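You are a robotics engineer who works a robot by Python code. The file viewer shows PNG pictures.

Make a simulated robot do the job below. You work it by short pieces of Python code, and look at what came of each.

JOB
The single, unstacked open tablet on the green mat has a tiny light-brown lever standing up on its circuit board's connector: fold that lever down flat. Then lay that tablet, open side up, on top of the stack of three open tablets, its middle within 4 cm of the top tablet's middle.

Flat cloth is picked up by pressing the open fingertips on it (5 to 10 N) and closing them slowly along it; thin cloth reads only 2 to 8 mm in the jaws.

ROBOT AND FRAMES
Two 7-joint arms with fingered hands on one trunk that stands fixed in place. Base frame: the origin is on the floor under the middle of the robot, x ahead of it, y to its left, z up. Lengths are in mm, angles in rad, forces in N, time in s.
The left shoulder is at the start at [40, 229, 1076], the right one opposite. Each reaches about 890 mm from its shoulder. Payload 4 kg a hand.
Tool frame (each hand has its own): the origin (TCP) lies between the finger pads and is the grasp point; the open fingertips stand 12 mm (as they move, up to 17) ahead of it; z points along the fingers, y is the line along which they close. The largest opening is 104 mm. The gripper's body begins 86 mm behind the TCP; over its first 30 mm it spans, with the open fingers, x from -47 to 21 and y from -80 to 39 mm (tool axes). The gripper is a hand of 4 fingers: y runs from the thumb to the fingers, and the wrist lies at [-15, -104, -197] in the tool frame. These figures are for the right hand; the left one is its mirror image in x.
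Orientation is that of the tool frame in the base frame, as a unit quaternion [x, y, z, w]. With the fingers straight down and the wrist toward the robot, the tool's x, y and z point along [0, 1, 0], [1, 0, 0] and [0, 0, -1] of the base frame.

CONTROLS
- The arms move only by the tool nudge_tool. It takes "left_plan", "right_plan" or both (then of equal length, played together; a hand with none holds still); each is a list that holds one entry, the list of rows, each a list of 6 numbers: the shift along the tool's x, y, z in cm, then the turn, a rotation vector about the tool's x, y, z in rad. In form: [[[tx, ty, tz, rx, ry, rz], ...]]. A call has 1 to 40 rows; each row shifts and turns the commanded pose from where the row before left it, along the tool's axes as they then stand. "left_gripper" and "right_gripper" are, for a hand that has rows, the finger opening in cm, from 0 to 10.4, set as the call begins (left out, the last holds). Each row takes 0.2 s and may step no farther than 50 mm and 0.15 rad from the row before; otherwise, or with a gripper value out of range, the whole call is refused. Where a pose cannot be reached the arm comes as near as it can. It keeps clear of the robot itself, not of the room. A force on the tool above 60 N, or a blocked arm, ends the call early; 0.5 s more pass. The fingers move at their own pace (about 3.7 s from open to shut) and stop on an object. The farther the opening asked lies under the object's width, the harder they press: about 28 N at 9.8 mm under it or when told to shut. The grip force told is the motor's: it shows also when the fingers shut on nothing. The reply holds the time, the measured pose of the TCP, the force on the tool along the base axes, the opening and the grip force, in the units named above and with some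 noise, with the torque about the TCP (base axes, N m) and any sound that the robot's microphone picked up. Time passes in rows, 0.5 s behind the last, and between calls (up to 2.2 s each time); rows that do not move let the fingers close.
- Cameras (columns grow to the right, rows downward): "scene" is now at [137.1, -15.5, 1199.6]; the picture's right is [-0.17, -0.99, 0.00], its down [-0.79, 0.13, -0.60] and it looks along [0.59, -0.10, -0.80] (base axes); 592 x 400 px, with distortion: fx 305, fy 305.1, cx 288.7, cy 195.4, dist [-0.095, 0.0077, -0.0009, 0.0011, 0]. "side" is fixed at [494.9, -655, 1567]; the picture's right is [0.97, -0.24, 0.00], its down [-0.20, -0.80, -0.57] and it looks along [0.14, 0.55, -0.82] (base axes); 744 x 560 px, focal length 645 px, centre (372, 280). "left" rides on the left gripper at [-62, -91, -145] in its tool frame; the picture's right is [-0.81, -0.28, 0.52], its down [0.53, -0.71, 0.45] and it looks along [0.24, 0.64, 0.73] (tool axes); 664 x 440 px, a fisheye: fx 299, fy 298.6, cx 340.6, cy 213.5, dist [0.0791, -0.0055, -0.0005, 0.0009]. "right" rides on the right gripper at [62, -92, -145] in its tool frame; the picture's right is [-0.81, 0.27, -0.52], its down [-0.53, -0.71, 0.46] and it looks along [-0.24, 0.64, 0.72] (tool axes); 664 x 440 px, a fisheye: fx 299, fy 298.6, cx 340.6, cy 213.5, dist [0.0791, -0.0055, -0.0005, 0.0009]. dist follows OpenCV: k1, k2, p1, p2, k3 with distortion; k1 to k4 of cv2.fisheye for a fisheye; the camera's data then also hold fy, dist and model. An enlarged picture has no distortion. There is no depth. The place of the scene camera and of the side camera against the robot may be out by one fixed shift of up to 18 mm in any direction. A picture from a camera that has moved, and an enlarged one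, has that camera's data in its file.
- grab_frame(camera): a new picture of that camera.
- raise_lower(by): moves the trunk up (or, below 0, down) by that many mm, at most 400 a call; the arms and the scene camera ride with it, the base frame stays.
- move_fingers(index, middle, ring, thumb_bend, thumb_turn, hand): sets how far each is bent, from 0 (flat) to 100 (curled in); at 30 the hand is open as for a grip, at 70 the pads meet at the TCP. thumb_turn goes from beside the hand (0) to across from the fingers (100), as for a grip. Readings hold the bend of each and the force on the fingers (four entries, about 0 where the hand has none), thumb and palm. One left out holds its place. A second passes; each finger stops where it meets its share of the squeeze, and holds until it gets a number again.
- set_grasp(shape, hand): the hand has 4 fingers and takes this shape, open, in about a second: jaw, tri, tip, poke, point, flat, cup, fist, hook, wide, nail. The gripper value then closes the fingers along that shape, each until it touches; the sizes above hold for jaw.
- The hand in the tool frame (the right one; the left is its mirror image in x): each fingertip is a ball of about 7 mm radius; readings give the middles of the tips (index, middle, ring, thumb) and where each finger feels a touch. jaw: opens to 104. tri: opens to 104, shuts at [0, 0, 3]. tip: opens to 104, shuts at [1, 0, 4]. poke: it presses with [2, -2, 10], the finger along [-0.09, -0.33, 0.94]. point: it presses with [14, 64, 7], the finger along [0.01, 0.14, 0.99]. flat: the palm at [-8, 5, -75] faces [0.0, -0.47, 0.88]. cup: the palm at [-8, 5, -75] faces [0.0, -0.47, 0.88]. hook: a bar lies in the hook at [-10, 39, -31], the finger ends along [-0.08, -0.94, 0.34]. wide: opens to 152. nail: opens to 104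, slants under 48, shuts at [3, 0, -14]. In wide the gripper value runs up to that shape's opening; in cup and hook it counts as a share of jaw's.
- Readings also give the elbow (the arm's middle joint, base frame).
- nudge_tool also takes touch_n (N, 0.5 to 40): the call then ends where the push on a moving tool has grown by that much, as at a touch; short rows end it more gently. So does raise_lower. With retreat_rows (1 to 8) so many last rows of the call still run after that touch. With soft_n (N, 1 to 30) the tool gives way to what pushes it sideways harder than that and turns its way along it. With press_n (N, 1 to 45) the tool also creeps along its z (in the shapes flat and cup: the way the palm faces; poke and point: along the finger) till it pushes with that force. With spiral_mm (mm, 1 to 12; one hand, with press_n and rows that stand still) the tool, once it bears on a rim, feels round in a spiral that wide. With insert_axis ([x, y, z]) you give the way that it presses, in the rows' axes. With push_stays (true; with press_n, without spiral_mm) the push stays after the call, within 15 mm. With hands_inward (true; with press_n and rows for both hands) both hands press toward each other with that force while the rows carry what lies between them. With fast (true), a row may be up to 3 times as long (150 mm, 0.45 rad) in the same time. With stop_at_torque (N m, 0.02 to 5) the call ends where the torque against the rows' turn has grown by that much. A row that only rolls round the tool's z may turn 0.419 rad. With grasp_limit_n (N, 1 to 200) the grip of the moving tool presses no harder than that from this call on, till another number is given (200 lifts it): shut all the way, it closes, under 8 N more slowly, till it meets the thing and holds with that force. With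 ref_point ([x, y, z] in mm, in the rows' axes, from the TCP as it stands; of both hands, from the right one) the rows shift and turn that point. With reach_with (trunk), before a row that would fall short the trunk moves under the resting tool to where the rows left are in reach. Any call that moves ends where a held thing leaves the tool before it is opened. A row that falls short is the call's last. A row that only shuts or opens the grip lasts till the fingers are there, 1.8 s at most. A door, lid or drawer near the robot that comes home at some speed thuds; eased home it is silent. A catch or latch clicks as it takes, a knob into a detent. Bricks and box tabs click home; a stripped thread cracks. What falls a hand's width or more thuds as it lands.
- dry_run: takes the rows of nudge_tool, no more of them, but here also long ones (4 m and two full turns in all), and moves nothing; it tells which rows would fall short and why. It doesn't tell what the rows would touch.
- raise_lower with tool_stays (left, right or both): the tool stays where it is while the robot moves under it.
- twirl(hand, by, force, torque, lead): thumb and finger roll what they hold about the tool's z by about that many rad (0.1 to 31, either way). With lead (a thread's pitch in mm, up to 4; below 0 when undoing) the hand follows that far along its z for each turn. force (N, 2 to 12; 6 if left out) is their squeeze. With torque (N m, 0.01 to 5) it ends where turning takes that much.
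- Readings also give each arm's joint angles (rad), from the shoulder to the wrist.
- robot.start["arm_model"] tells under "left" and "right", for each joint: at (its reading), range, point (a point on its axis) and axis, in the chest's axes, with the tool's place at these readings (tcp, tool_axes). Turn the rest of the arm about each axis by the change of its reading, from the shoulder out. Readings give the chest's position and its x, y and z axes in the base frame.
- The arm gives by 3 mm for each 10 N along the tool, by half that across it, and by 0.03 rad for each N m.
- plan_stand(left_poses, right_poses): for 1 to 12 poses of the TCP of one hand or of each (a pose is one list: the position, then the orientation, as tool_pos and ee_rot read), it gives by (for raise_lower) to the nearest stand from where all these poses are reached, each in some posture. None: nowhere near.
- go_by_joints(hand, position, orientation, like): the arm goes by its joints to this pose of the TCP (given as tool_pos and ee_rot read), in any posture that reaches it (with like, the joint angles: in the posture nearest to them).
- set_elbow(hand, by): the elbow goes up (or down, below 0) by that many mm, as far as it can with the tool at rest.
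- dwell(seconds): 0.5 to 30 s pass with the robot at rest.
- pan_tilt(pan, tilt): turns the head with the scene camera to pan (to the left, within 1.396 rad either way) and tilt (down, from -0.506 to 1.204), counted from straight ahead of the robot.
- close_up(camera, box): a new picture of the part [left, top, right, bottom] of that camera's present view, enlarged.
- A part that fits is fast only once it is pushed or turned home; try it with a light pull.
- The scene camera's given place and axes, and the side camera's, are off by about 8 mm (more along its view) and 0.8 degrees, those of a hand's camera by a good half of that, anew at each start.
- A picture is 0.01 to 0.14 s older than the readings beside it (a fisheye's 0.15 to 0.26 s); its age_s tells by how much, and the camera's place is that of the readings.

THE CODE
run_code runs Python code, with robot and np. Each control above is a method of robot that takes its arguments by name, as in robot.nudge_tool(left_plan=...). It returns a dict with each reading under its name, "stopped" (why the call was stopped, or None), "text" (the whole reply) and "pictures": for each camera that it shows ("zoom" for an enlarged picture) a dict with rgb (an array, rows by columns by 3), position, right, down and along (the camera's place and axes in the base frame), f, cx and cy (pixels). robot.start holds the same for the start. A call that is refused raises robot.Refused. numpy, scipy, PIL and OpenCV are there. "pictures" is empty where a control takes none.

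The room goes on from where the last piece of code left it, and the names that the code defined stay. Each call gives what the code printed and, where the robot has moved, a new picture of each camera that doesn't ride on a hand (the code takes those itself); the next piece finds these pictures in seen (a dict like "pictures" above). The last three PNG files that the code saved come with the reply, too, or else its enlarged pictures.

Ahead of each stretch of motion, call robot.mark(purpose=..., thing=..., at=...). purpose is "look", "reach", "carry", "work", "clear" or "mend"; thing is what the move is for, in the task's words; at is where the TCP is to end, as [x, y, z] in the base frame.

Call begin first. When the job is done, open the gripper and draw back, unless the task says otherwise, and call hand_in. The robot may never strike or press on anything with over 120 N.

Request:
begin()

```text
The code runs in /workdir/runs/start0.
t: 0.0
left_tool_pos: [486.8, 107.6, 1022.0]
left_ee_rot: [0.708, 0.706, 0.0, 0.0]
left_force: [0.2, -0.4, 0.3]
left_ft_torque: [-0.04, 0.0, 0.06]
left_finger_gap: 103.8
left_grip_force: 0.1
left_shape: jaw
left_bend: [30.0, 30.0, 30.0, 30.0, 97.0]
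left_finger forces: [0.1, 0.0, 0.1, 0.0, 0.0, 0.0]
left_fingertips: [[-5.5, 57.7, 3.0], [10.8, 58.5, 3.8], [27.8, 59.7, 0.7], [0.4, -58.4, 3.0]]
left_joint angles: [1.794, 0.691, -1.335, 2.131, 1.262, -1.7, 1.379]
left_elbow: [313.3, 423.4, 1145.2]
right_tool_pos: [458.1, -284.4, 945.2]
right_ee_rot: [0.706, 0.708, -0.001, 0.001]
right_force: [0.4, -0.2, 0.4]
right_ft_torque: [-0.01, 0.0, -0.03]
right_finger_gap: 103.8
right_grip_force: 0.0
right_shape: jaw
right_bend: [30.0, 30.0, 30.0, 30.0, 97.0]
right_finger forces: [0.2, 0.0, 0.1, 0.0, 0.0, 0.1]
right_fingertips: [[5.7, 58.1, 2.7], [-10.2, 59.4, 4.5], [-27.8, 59.7, 0.6], [-0.1, -59.1, 2.1]]
right_joint angles: [0.908, 1.107, -0.524, 2.335, 1.082, -1.714, 0.906]
right_elbow: [185.7, -532.0, 992.3]
trunk travel left (down, up): [-281.0, 226.0]
chest position: [14.5, -0.1, 1075.5]
chest axes: [[0.9999, -0.0002, -0.0135], [0.0002, 1.0, 0.0], [0.0135, 0.0, 0.9999]]
head pan, tilt: [-0.169, 0.913]
at 0 s; pictures: scene, side
```

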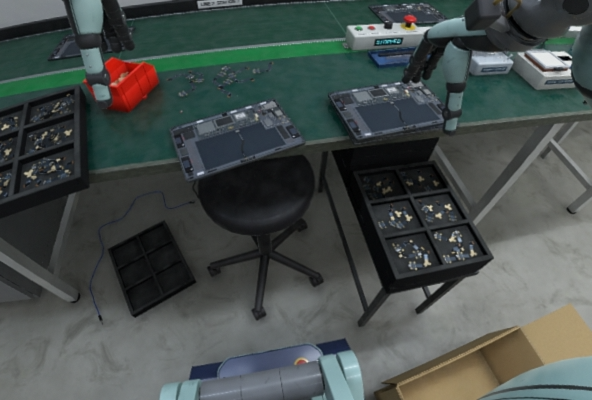

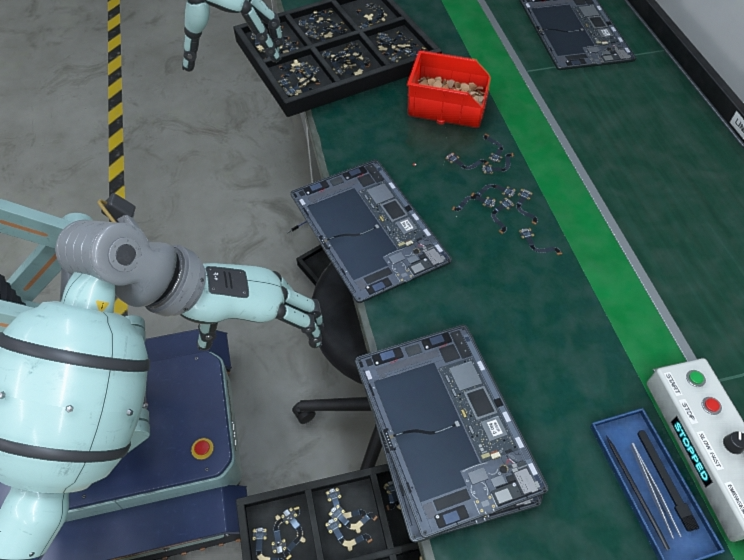

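```python
from PIL import Image
print(robot.start.keys())
print({k:(v if k!='rgb' else v.shape) for k,v in robot.start['pictures']['side'].items()})
print({k:(v if k!='rgb' else v.shape) for k,v in robot.start['pictures']['scene'].items()})
print(robot.start['arm_model'])
z1=robot.close_up(camera='side',box=[280,150,460,310])
z2=robot.close_up(camera='scene',box=[160,85,315,190])
print({k:(v if k!='rgb' else v.shape) for k,v in z1['pictures']['zoom'].items()})
print(z1['text'])
```

```text
dict_keys(['stopped', 'text', 't', 'left_tool_pos', 'left_ee_rot', 'left_force', 'left_ft_torque', 'left_finger_gap', 'left_grip_force', 'left_shape', 'left_bend', 'left_finger forces', 'left_fingertips', 'left_joint angles', 'left_elbow', 'right_tool_pos', 'right_ee_rot', 'right_force', 'right_ft_torque', 'right_finger_gap', 'right_grip_force', 'right_shape', 'right_bend', 'right_finger forces', 'right_fingertips', 'right_joint angles', 'right_elbow', 'trunk travel left (down, up)', 'chest position', 'chest axes', 'head pan, tilt', 'pictures', 'arm_model'])
{'position': array([ 494.9, -655. , 1567. ]), 'right': array([ 0.9706, -0.2407,  0.    ]), 'down': array([-0.1977, -0.7971, -0.5705]), 'along': array([ 0.1374,  0.5538, -0.8213]), 'f': 645.1, 'cx': 372.0, 'cy': 280.0, 'age_s': 0.038, 'rgb': (560, 744, 3)}
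{'position': array([ 137.1,  -15.5, 1199.6]), 'right': array([-0.1681, -0.9858,  0.0023]), 'down': array([-0.7884,  0.133 , -0.6006]), 'along': array([ 0.5917, -0.1027, -0.7996]), 'f': 305.0, 'cx': 288.7, 'cy': 195.4, 'fy': 305.1, 'dist': array([-0.095 ,  0.0077, -0.0009,  0.0011,  0.    ]), 'model': 'radial', 'age_s': 0.041, 'rgb': (400, 592, 3)}
{'left': {'at': [1.7935, 0.69132, -1.33535, 2.13105, 1.26117, -1.70082, 1.37881], 'range': [[-1.15192, 2.96706], [-0.40143, 2.56563], [-2.56563, 2.56563], [0.03491, 2.51327], [-2.86234, 2.86234], [-2.00713, 2.00713], [-3.00197, 3.00197]], 'point': [[25.5, 157.9, 0.7], [25.5, 228.9, 0.7], [102.9, 294.8, 19.3], [300.2, 425.8, 74.1], [335.1, 331.8, 106.9], [349.3, 123.0, 153.9], [383.5, 122.9, 110.9]], 'axis': [[0.0, -1.0, 0.0], [-0.2341, 0.0, 0.9722], [-0.7491, -0.6375, -0.1803], [0.3722, -0.1797, -0.9106], [-0.0663, 0.9734, -0.2192], [-0.7684, -0.1899, -0.6111], [-0.6226, 0.0007, 0.7826]], 'slides': [False, False, False, False, False, False, False], 'tcp': [458.8, 107.9, -40.5], 'tool_axes': [[0.0011, 1.0, 0.0], [0.9997, -0.0011, 0.0263], [0.0263, 0.0, -0.9997]]}, 'right': {'at': [0.90705, 1.10706, -0.52325, 2.33577, 1.08158, -1.71444, 0.90583], 'range': [[-1.15192, 2.96706], [-0.40143, 2.56563], [-2.56563, 2.56563], [0.03491, 2.51327], [-2.86234, 2.86234], [-2.00713, 2.00713], [-3.00197, 3.00197]], 'point': [[25.5, -157.9, 0.7], [25.5, -228.9, 0.7], [62.3, -321.3, -27.3], [174.9, -530.2, -79.8], [240.5, -466.3, -27.5], [323.8, -298.9, 77.5], [358.0, -299.0, 34.4]], 'axis': [[0.0, -1.0, 0.0], [-0.6054, 0.0, -0.7959], [0.356, -0.8944, -0.2708], [-0.3141, -0.3874, 0.8668], [0.3884, 0.7806, 0.4897], [0.6171, -0.615, 0.4909], [0.6217, -0.0015, -0.7833]], 'slides': [False, False, False, False, False, False, False], 'tcp': [433.1, -284.3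, -117.1], 'tool_axes': [[-0.001, 1.0, -0.0027], [0.9997, 0.0011, 0.0251], [0.0251, -0.0027, -0.9997]]}}
{'position': array([ 494.9, -655. , 1567. ]), 'right': array([ 0.9706, -0.2407,  0.    ]), 'down': array([-0.1977, -0.7971, -0.5705]), 'along': array([ 0.1374,  0.5538, -0.8213]), 'f': 2258.0, 'cx': 379.0, 'cy': 455.0, 'age_s': 0.038, 'rgb': (560, 744, 3)}
3.50 times; it has an f, cx and cy of its own
at 0 s; pictures: 002_zoom.png, 003_zoom.png
```

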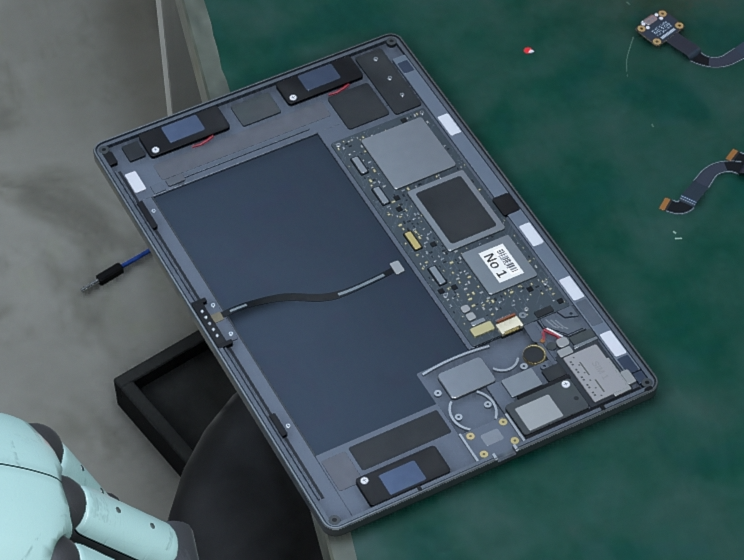

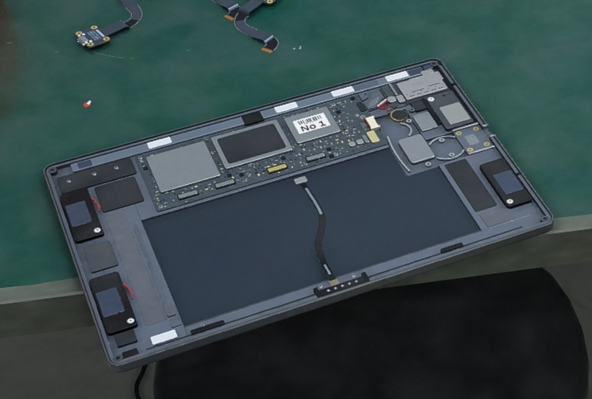

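```python
def save(p,name,crop=None,scale=1):
    im=Image.fromarray(p['rgb'])
    if crop: im=im.crop(crop)
    if scale!=1: im=im.resize((int(im.width*scale),int(im.height*scale)),Image.BICUBIC)
    im.save(name)
z1=z1['pictures']['zoom']; z2=z2['pictures']['zoom']
z3=robot.close_up(camera='side',box=[395,220,457,266])['pictures']['zoom']
z4=robot.close_up(camera='scene',box=[237,103,277,130])['pictures']['zoom']
z5=robot.close_up(camera='side',box=[340,310,560,550])['pictures']['zoom']
print(z3['f'],z4['f'])
```

```text
7741.6 3953.0
at 0 s; pictures: 004_zoom.png, 005_zoom.png, 006_zoom.png
```

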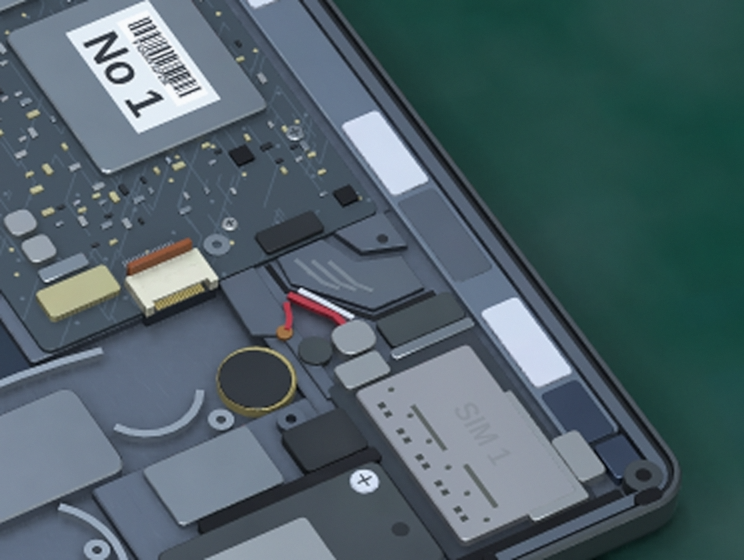

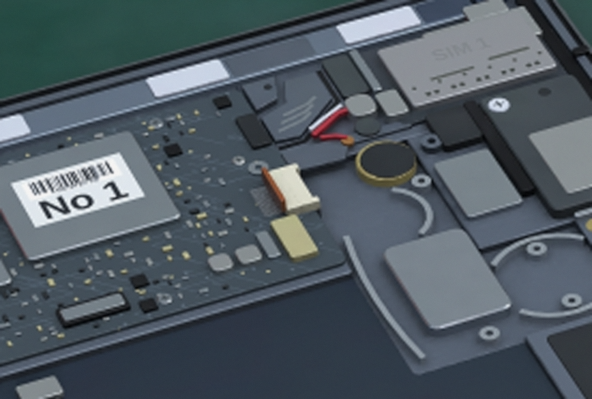

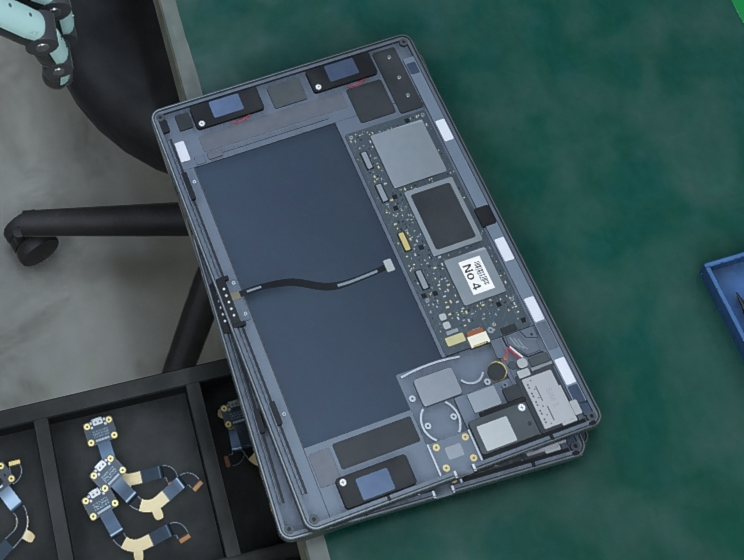

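```python
z6=robot.close_up(camera='side',box=[480,445,512,469])['pictures']['zoom']
z7=robot.close_up(camera='side',box=[398,234,422,252])['pictures']['zoom']
z8=robot.close_up(camera='scene',box=[320,70,460,160])['pictures']['zoom']
```

```text
at 0 s; pictures: 007_zoom.png, 008_zoom.png, 009_zoom.png
```

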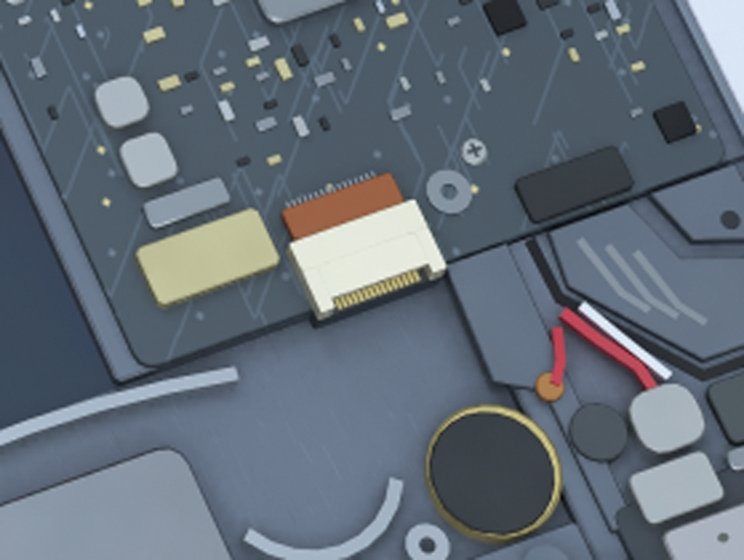

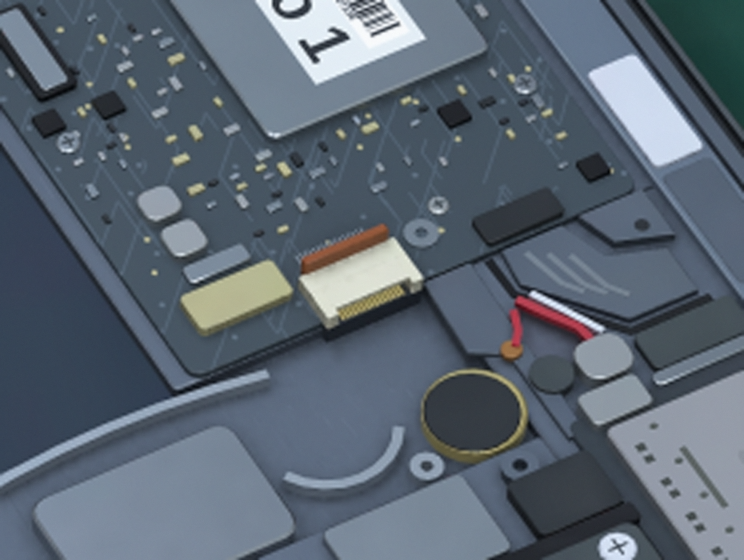

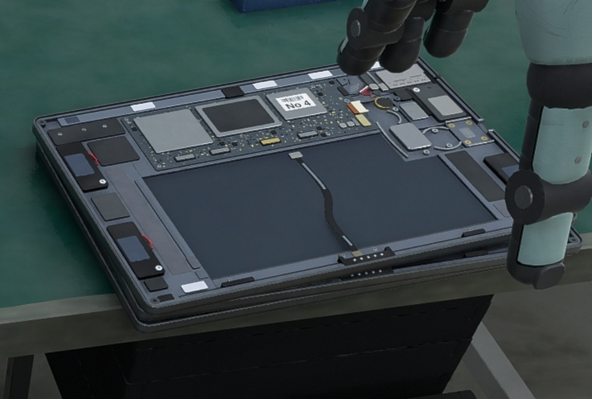

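```python
import cv2
from scipy.spatial.transform import Rotation as Rot
from scipy.optimize import least_squares
np.set_printoptions(precision=3,suppress=True,linewidth=150)
def ray(p,u,v):
    K=np.array([[p['f'],0,p['cx']],[0,p.get('fy',p['f']),p['cy']],[0,0,1.]])
    pt=np.array([[[u,v]]],float)
    if p.get('model')=='fisheye':
        xy=cv2.fisheye.undistortPoints(pt,K,np.array(p['dist'],float))[0,0]
    elif 'dist' in p and p['dist'] is not None:
        xy=cv2.undistortPoints(pt,K,np.array(p['dist'],float))[0,0]
    else: xy=np.array([(u-p['cx'])/p['f'],(v-p['cy'])/p['f']])
    d=xy[0]*np.array(p['right'])+xy[1]*np.array(p['down'])+np.array(p['along'])
    return np.array(p['position'],float),d/np.linalg.norm(d)
def proj(p,X):
    X=np.atleast_2d(np.array(X,float))-np.array(p['position'])
    c=np.stack([X@p['right'],X@p['down'],X@p['along']],1)
    K=np.array([[p['f'],0,p['cx']],[0,p.get('fy',p['f']),p['cy']],[0,0,1.]])
    if p.get('model')=='fisheye':
        return cv2.fisheye.projectPoints(c[None],np.zeros(3),np.zeros(3),K,np.array(p['dist'],float))[0][0]
    d=np.array(p['dist'],float) if p.get('dist') is not None else np.zeros(5)
    return cv2.projectPoints(c,np.zeros(3),np.zeros(3),K,d)[0][:,0]
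def tri(*obs):
    A=np.zeros((3,3));b=np.zeros(3);rs=[]
    for p,u,v in obs:
        o,d=ray(p,u,v);M=np.eye(3)-np.outer(d,d);A+=M;b+=M@o;rs.append((o,M))
    X=np.linalg.solve(A,b)
    return X,[round(float(np.linalg.norm(M@(X-o))),1) for o,M in rs]
def onz(p,u,v,z):
    o,d=ray(p,u,v);return o+d*(z-o[2])/d[2]
pairs={'screwNL':((155,149),(131,320)),'screwFL':((293,97),(98,232)),'screwNR':((364,481),(510,201)),'screwFR':((565,384),(431,99)),
'cNL':((94,148),(110,371)),'cFL':((397,34),(43,166)),'cFR':((660,385),(440,58)),'cNR':((334,532),(555,222)),'red':((529,50),(87,104)),'plug':((397,267),(300,180))}
for k,(a,b) in pairs.items(): print(k,*tri((z1,*a),(z2,*b)))
print('lever',tri((z7,303,261),(z4,277,206)),tri((z7,385,228),(z4,263,168)))
L0=robot.grab_frame(camera='left')['pictures']['left'];R0=robot.grab_frame(camera='right')['pictures']['right']
print({k:(v if k!='rgb' else v.shape) for k,v in L0.items()})
save(L0,'L0.png');save(R0,'R0.png')
```

```text
screwNL [571.101 106.27  743.596] [2.0, 2.0]
screwFL [645.096 126.663 741.687] [2.6, 2.6]
screwNR [ 623.86  -112.491  748.592] [2.6, 2.6]
screwFR [725.621 -80.616 747.457] [3.9, 3.9]
cNL [542.139 118.474 738.047] [1.3, 1.3]
cFL [707.69  160.377 741.055] [4.7, 4.7]
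cFR [766.835 -92.117 748.034] [3.7, 3.7]
cNR [ 604.71  -134.988  746.95 ] [1.8, 1.8]
red [772.215 138.536 735.374] [4.8, 4.8]
plug [669.149   7.584 742.307] [3.3, 3.3]
lever (array([705.432, -37.956, 746.427]), [3.7, 3.7]) (array([714.406, -36.634, 747.751]), [3.8, 3.8])
{'position': array([ 394.4,   46.2, 1167.8]), 'right': array([-0.276, -0.811, -0.516]), 'down': array([-0.714,  0.532, -0.456]), 'along': array([ 0.644,  0.242, -0.726]), 'f': 299.0, 'cx': 340.6, 'cy': 213.5, 'fy': 298.6, 'dist': array([ 0.079, -0.005, -0.001,  0.001]), 'model': 'fisheye', 'age_s': 0.168, 'rgb': (440, 664, 3)}
at 0 s; pictures: L0.png, R0.png
```

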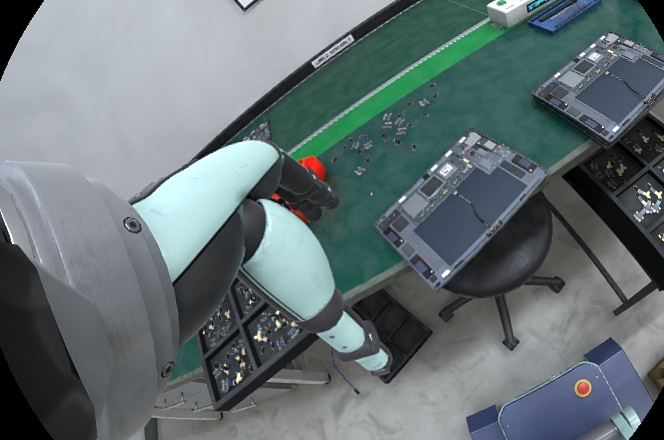

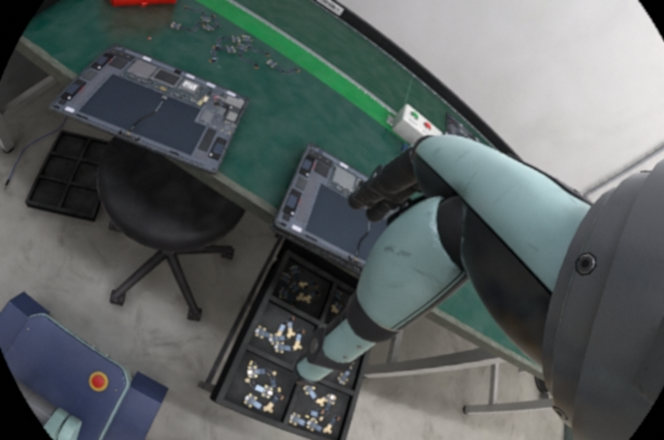

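```python
zl=robot.close_up(camera='left',box=[365,118,560,298])['pictures']['zoom']
zr=robot.close_up(camera='right',box=[45,35,260,180])['pictures']['zoom']
zl2=robot.close_up(camera='left',box=[520,20,664,160])['pictures']['zoom']
for z in (zl,zr,zl2): print({k:(v if k!='rgb' else v.shape) for k,v in z.items()})
```

```text
{'position': array([ 394.4,   46.2, 1167.8]), 'right': array([-0.276, -0.811, -0.516]), 'down': array([-0.714,  0.532, -0.456]), 'along': array([ 0.644,  0.242, -0.726]), 'f': 829.4, 'cx': -67.9, 'cy': 351.3, 'age_s': 0.168, 'rgb': (664, 664, 3)}
{'position': array([ 366.9, -223.2, 1091.8]), 'right': array([ 0.278, -0.809,  0.518]), 'down': array([-0.713, -0.536, -0.453]), 'along': array([ 0.644, -0.244, -0.726]), 'f': 521.3, 'cx': 807.6, 'cy': 606.0, 'age_s': 0.224, 'rgb': (664, 664, 3)}
{'position': array([ 394.4,   46.2, 1167.8]), 'right': array([-0.276, -0.811, -0.516]), 'down': array([-0.714,  0.532, -0.456]), 'along': array([ 0.644,  0.242, -0.726]), 'f': 341.3, 'cx': -68.1, 'cy': 731.8, 'age_s': 0.168, 'rgb': (664, 664, 3)}
at 0 s; pictures: 012_zoom.png, 013_zoom.png, 014_zoom.png
```

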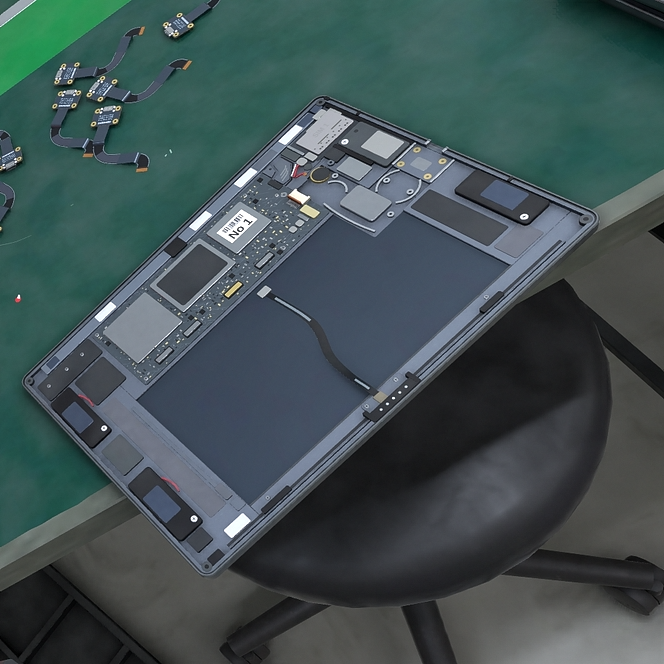

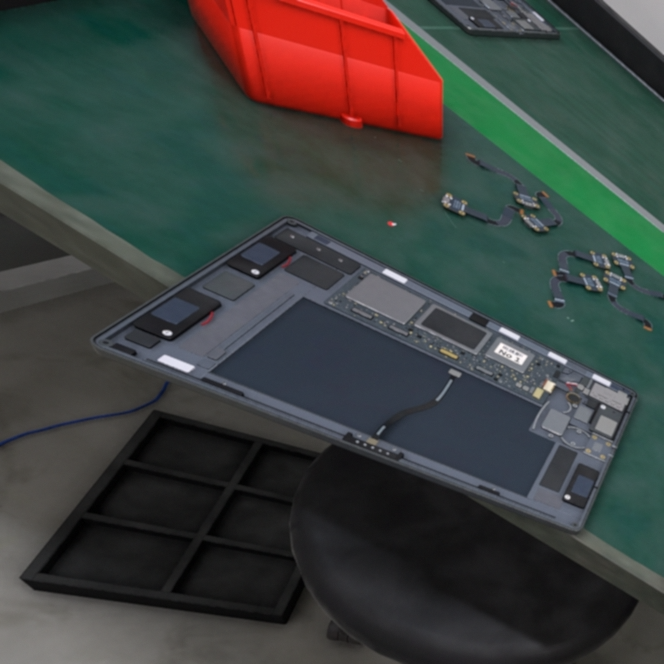

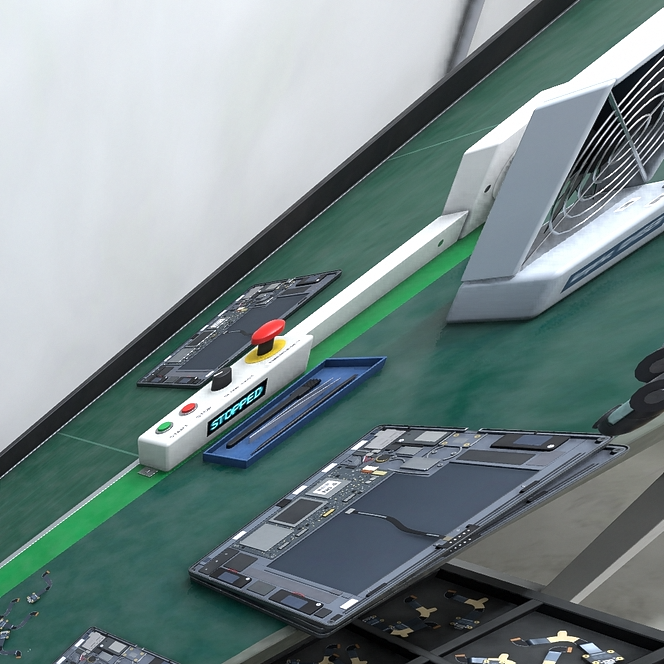

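```python
S0=robot.start['pictures']['side'];C0=robot.start['pictures']['scene']
for z in (S0,z1,z3,z5,z6,z7): z['cam']='side'
for z in (C0,z2,z4,z8): z['cam']='scene'
for z in (L0,zl,zl2): z['cam']='left'
for z in (R0,zr): z['cam']='right'
OBS={'sNL':[(z1,155,149),(z2,131,320),(zl,194,518),(zr,169,332)],
'sFL':[(z1,293,97),(z2,98,232),(zl,104,429),(zr,255,272)],
'sNR':[(z1,364,481),(z2,510,201),(zl,524,217),(zr,568,497)],
'sFR':[(z1,565,384),(z2,431,99),(zl,346,141)],
'red':[(z1,529,50),(z2,87,104),(zl,17,298),(zr,391,223)],
'plug':[(z1,397,267),(z2,300,180),(zl,264,291),(zr,455,373)],
'kNL':[(z5,201,123),(z8,159,268),(zl2,318,604)],
'kFL':[(z5,318,87),(z8,102,181),(zl2,247,579)],
'kNR':[(z5,343,483),(zl2,551,443)],
'kplug':[(z5,388,265),(z8,295,155),(zl2,351,511)],
'green':[(S0,696,378),(C0,359,28),(zl2,164,427)],
'estop':[(S0,202,448),(L0,583,387),(R0,98,381)],
}
cams=['side','scene','left','right']
CAL={c:np.zeros(6) for c in cams}
def corr(p,cal=None):
    c=(cal or CAL)[p['cam']]
    R=np.stack([p['right'],p['down'],p['along']],1)
    q=dict(p);q['position']=np.array(p['position'])+R@c[:3]
    R2=R@Rot.from_rotvec(c[3:]).as_matrix()
    q['right'],q['down'],q['along']=R2.T
    return q
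def bundle(OBS,same=[],fixed={},extra=None):
    names=list(OBS)
    X0=np.array([fixed[n] if n in fixed else tri(*OBS[n])[0] for n in names])
    def res(x):
        cal={c:x[6*i:6*i+6] for i,c in enumerate(cams)}
        X=dict(zip(names,x[24:].reshape(-1,3)));r=[]
        for n in names:
            for p,u,v in OBS[n]:
                r+=list((proj(corr(p,cal),X[n])[0]-[u,v])/max(1.0,p['f']/2500))
            if n in fixed: r+=list((X[n]-fixed[n])/1.0)
        for c in cams:
            s=(9,0.012) if c in('side','scene') else (3.5,0.006)
            r+=list(cal[c][:3]/s[0])+list(cal[c][3:]/s[1])
        for a,b in same: r.append((X[a][2]-X[b][2])/0.2)
        if extra: r+=extra(X,cal)
        return np.array(r)
    s=least_squares(res,np.r_[np.zeros(24),X0.ravel()],x_scale='jac')
    cal={c:s.x[6*i:6*i+6] for i,c in enumerate(cams)}
    return cal,dict(zip(names,s.x[24:].reshape(-1,3))),s
same=[('sNL','sFL'),('sNL','sNR'),('kNL','kFL'),('kNL','kNR')]
CAL,X,s=bundle(OBS,same)
print(s.cost,np.abs(s.fun).max())
for c in cams: print(c,CAL[c])
for n in X: print(n,X[n])
```

```text
11.526616164466907 1.3277119039383212
side [ 1.351  7.196 -5.909  0.003  0.    -0.012]
scene [10.794 -6.714 11.949  0.001  0.007  0.012]
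left [-1.043 -0.605 -4.124  0.001  0.001  0.   ]
right [-4.553 -0.991  1.62   0.002 -0.     0.   ]
sNL [567.353  84.715 757.806]
sFL [638.841 103.576 757.753]
sNR [ 621.195 -126.84   757.784]
sFR [720.468 -96.649 758.388]
red [763.353 114.894 751.557]
plug [664.109 -10.857 754.968]
kNL [ 602.22  -262.07   772.464]
kFL [ 676.576 -254.171  772.435]
kNR [ 624.77  -479.772  772.509]
kplug [ 683.559 -370.971  769.283]
green [1003.35  -393.6    799.018]
estop [260.478 -90.54  205.337]
at 0 s; pictures: none, as the robot has not moved
```

```python
def ortho(p,z,x0,x1,y0,y1,s=3,grid=20,name=None):
    q=corr(p)
    xs=x1-np.arange(int((x1-x0)*s))/s; ys=y1-np.arange(int((y1-y0)*s))/s
    XX,YY=np.meshgrid(xs,ys,indexing='ij')
    uv=proj(q,np.stack([XX.ravel(),YY.ravel(),np.full(XX.size,z)],1)).reshape(*XX.shape,2).astype(np.float32)
    im=cv2.remap(p['rgb'],uv[...,0],uv[...,1],cv2.INTER_CUBIC).copy()
    ov=im.copy()
    for x in np.arange(np.ceil(x0/grid)*grid,x1,grid):
        r=int((x1-x)*s);cv2.line(ov,(0,r),(im.shape[1],r),(255,255,0),1)
    for y in np.arange(np.ceil(y0/grid)*grid,y1,grid):
        c=int((y1-y)*s);cv2.line(ov,(c,0),(c,im.shape[0]),(255,255,0),1)
    im=cv2.addWeighted(im,0.8,ov,0.2,0)
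    for x in np.arange(np.ceil(x0/grid)*grid,x1,grid):
        cv2.putText(im,'%d'%x,(0,int((x1-x)*s)),0,0.35,(255,255,0))
    for y in np.arange(np.ceil(y0/grid)*grid,y1,grid):
        cv2.putText(im,'%d'%y,(int((y1-y)*s),10),0,0.35,(255,255,0))
    if name: Image.fromarray(im).save(name)
    return im
ortho(z1,758,500,800,-180,170,name='o1.png');ortho(z5,773,530,820,-550,-200,name='o2.png');ortho(S0,750,350,1050,-650,450,s=1,grid=50,name='o3.png')
print('lever',tri((corr(z7),303,261),(corr(z4),277,206)),tri((corr(z7),385,228),(corr(z4),263,168)))
```

```text
lever (array([700.428, -54.785, 757.877]), [0.0, 0.0]) (array([709.203, -53.548, 759.248]), [0.1, 0.1])
at 0 s; pictures: o1.png, o2.png, o3.png
```

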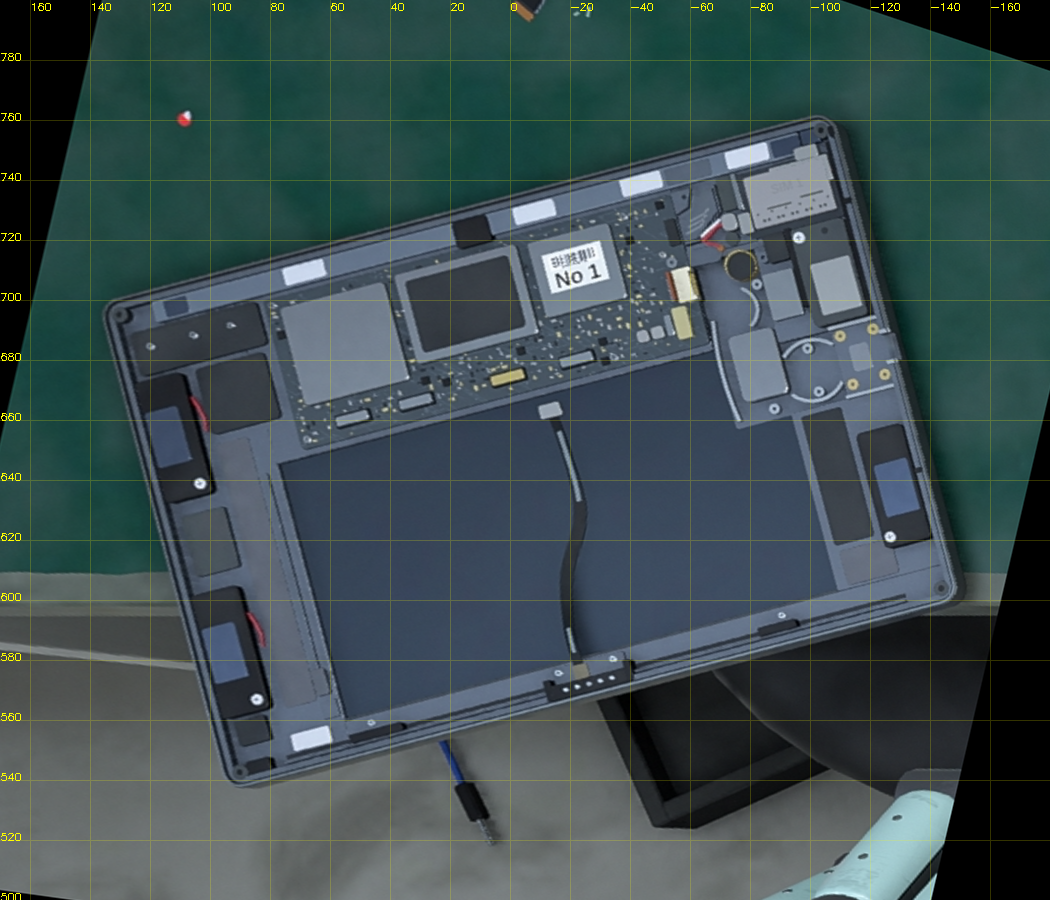

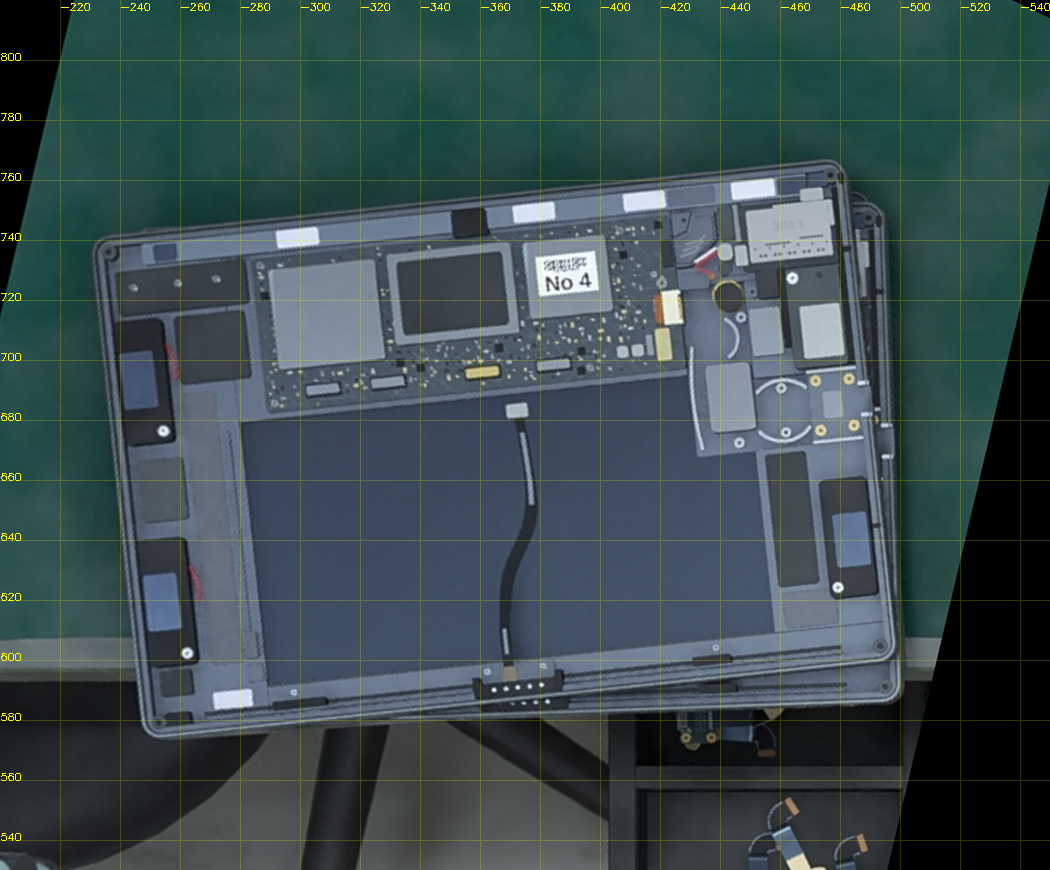

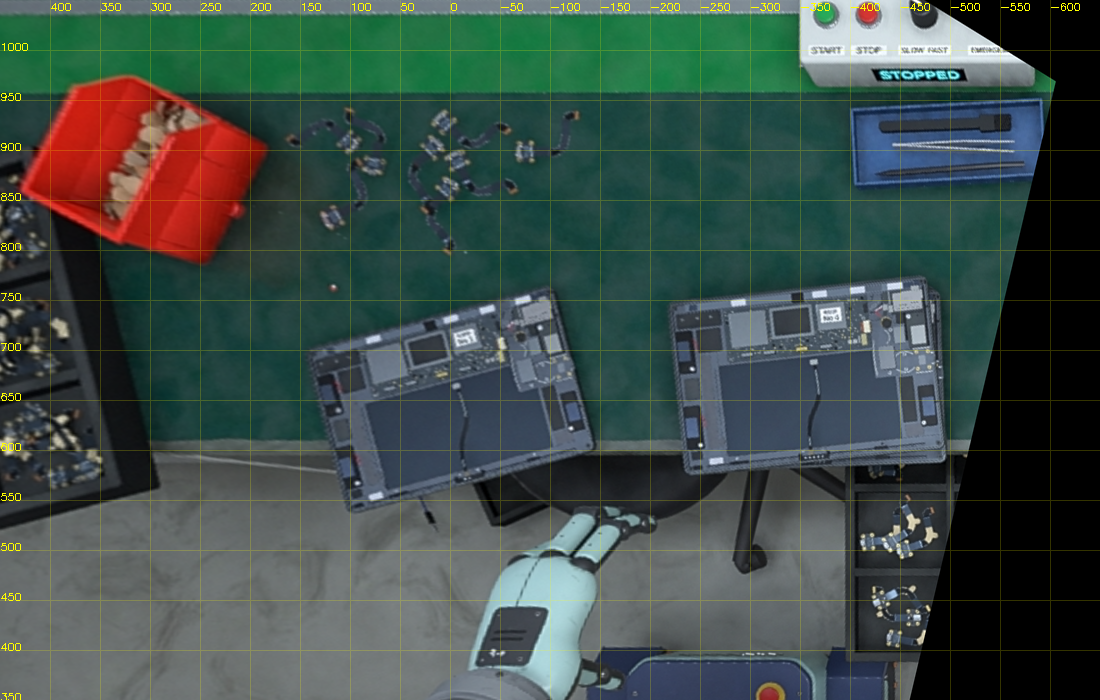

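```python
h1=robot.close_up(camera='side',box=[165,0,305,100])['pictures']['zoom']
h2=robot.close_up(camera='scene',box=[390,0,560,140])['pictures']['zoom']
h3=robot.close_up(camera='scene',box=[290,100,520,310])['pictures']['zoom']
h1['cam']='side';h2['cam']='scene';h3['cam']='scene'
```

```text
at 0 s; pictures: 015_zoom.png, 016_zoom.png, 017_zoom.png
```

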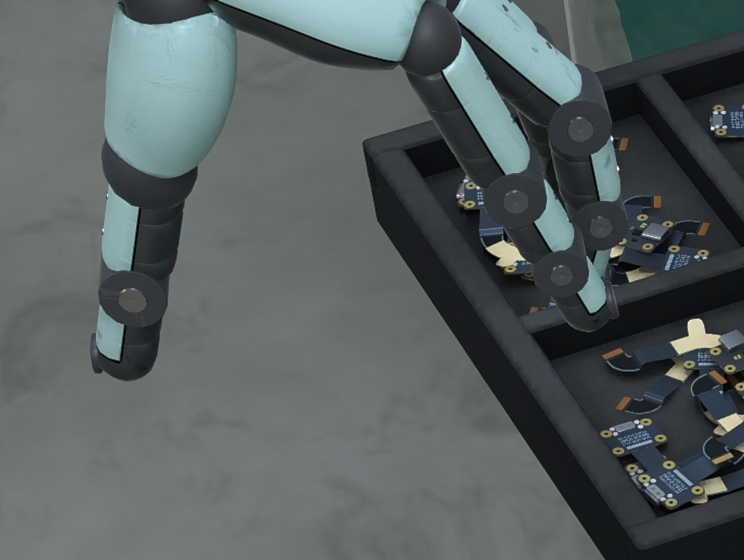

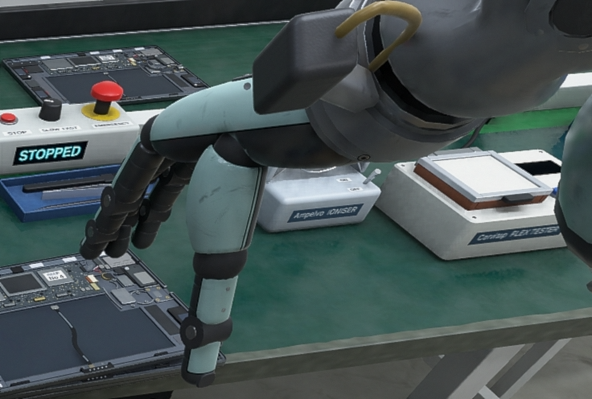

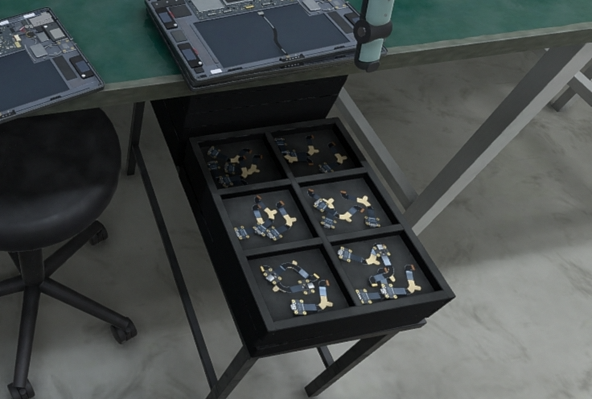

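```python
st=robot.start
def pose(r,h): return np.array(r[h+'_tool_pos'],float),Rot.from_quat(r[h+'_ee_rot']).as_matrix()
def tips(r,h):
    p,R=pose(r,h);return p+np.array(r[h+'_fingertips'])@R.T
print(proj(corr(h1),tips(st,'left')));print(proj(corr(h2),tips(st,'right')))
print(proj(corr(L0),tips(st,'left')));print(proj(corr(R0),tips(st,'right')))
def onplane(p,u,v,P,n):
    o,d=ray(corr(p),u,v);return o+d*((P-o)@n)/(d@n)
pL,RL=pose(st,'left')
for n,(u,v,x) in {'thumbIP':(131,300,-8),'thumbMP':(150,165,0),'thumbtip':(127,350,0),'idxMP':(432,38,-10),'idxPIP':(516,200,-15),'idxDIP':(560,275,-13),'idxtip':(587,305,-5.5)}.items():
    print(n,RL.T@(onplane(h1,u,v,pL+RL[:,0]*x,RL[:,0])-pL))
# tray corners
print('tray NL',tri((corr(h3),270,331),(corr(R0),213,392)))
print('tray NL side',tri((corr(h3),270,331),(corr(S0),237,498)))
print('tray FL',tri((corr(h3),188,139),(corr(R0),284,247)))
# bench edge
for p,u,v in [(z1,192,100),(z1,313,525),(z5,160,10),(z5,305,550),(z2,0,305),(z2,585,232),(z8,0,325),(zl,0,572),(zl,660,197)]:
    print(p['cam'],onz(corr(p),u,v,749))
print('mat');
for p,u,v in [(z1,228,90),(z1,355,545),(z2,0,287),(z2,585,216),(z8,0,308),(zl,0,546),(zl,660,172)]:
    print(p['cam'],onz(corr(p),u,v,750))
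print('lower edge')
for p,u,v in [(z2,0,334),(z2,585,258),(z8,0,358),(zl,0,590),(zr,0,208)]:
    print(p['cam'],onplane(p,u,v,np.array([598,0,0]),np.array([1,0,0])))
```

```text
[[586.774 296.46 ]
 [581.081 260.769]
 [574.887 211.072]
 [128.741 344.543]]
[[ 95.378 248.471]
 [117.719 247.247]
 [146.378 238.187]
 [201.598 371.71 ]]
[[328.469 201.803]
 [311.643 213.151]
 [291.8   221.864]
 [374.495 358.585]]
[[359.306 202.85 ]
 [375.287 214.356]
 [396.492 224.102]
 [313.507 367.488]]
thumbIP [ -8.    -54.25  -15.453]
thumbMP [  0.    -42.329 -46.126]
thumbtip [  0.    -59.061   4.263]
idxMP [-10.     29.428 -75.965]
idxPIP [-15.     43.096 -33.724]
idxDIP [-13.     51.329  -9.609]
idxtip [-5.5   57.537  5.569]
tray NL (array([ 366.84 , -319.633,  517.463]), [8.5, 8.5])
tray NL side (array([ 360.797, -321.772,  525.569]), [2.1, 2.1])
tray FL (array([ 689.526, -315.075,  532.056]), [3.0, 3.0])
side [591.575 121.232 749.   ]
side [ 595.848 -138.508  749.   ]
side [ 599.088 -165.407  749.   ]
side [ 599.708 -501.798  749.   ]
scene [600.006 156.325 749.   ]
scene [ 597.969 -165.756  749.   ]
scene [ 599.295 -178.915  749.   ]
left [598.047 196.064 749.   ]
left [ 599.175 -174.778  749.   ]
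mat
side [610.168 122.959 750.   ]
side [ 611.092 -153.269  750.   ]
scene [612.646 156.938 750.   ]
scene [ 609.75  -168.476  750.   ]
scene [ 610.843 -181.708  750.   ]
left [611.68  190.109 750.   ]
left [ 609.708 -183.338  750.   ]
lower edge
scene [598.    162.917 729.062]
scene [ 598.    -167.213  728.091]
scene [ 598.    -180.577  725.811]
left [598.    207.302 728.549]
right [598.    213.426 728.965]
at 0 s; pictures: none, as the robot has not moved
```

```python
AM=st['arm_model']
def fk(h,q,chest=None,axes=None,pts=False):
    m=AM[h];chest=np.array(st['chest position'] if chest is None else chest);A=np.array(st['chest axes'] if axes is None else axes).T
    R=np.eye(3);t=np.zeros(3);P=[]
    for i in range(7):
        a=np.array(m['axis'][i]);p=np.array(m['point'][i]);P.append(chest+A@(R@p+t))
        Ri=Rot.from_rotvec(a/np.linalg.norm(a)*(q[i]-m['at'][i])).as_matrix()
        t=t+R@(p-Ri@p);R=R@Ri
    pos=chest+A@(R@np.array(m['tcp'])+t);Rt=A@R@np.array(m['tool_axes']).T
    return (pos,Rt,np.array(P)) if pts else (pos,Rt)
print(fk('right',st['right_joint angles'],pts=True),pose(st,'right'))
print(fk('right',st['right_joint angles'],axes=np.array(st['chest axes']).T,pts=True))
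```

```text
(array([ 446.105, -284.438,  952.673]), array([[-0.001,  1.   ,  0.012],
       [ 1.   ,  0.001, -0.002],
       [-0.002,  0.012, -1.   ]]), array([[  39.975, -158.005, 1075.856],
       [  39.961, -229.005, 1075.856],
       [  76.392, -321.41 , 1047.393],
       [ 188.299, -530.316,  993.457],
       [ 254.639, -466.457, 1044.865],
       [ 339.453, -299.11 , 1148.729],
       [ 373.064, -299.197, 1105.169]])) (array([ 458.1, -284.4,  945.2]), array([[-0.003,  1.   ,  0.   ],
       [ 1.   ,  0.003, -0.003],
       [-0.003, -0.   , -1.   ]]))
(array([ 449.377, -284.265,  964.372]), array([[-0.001,  0.999,  0.039],
       [ 1.   ,  0.001, -0.002],
       [-0.002,  0.039, -0.999]]), array([[  40.02 , -157.995, 1076.544],
       [  40.034, -228.995, 1076.544],
       [  77.257, -321.385, 1049.076],
       [ 190.662, -530.246,  998.182],
       [ 255.565, -466.361, 1051.362],
       [ 337.477, -298.98 , 1157.477],
       [ 372.252, -299.054, 1114.841]]))
at 0 s; pictures: none, as the robot has not moved
```

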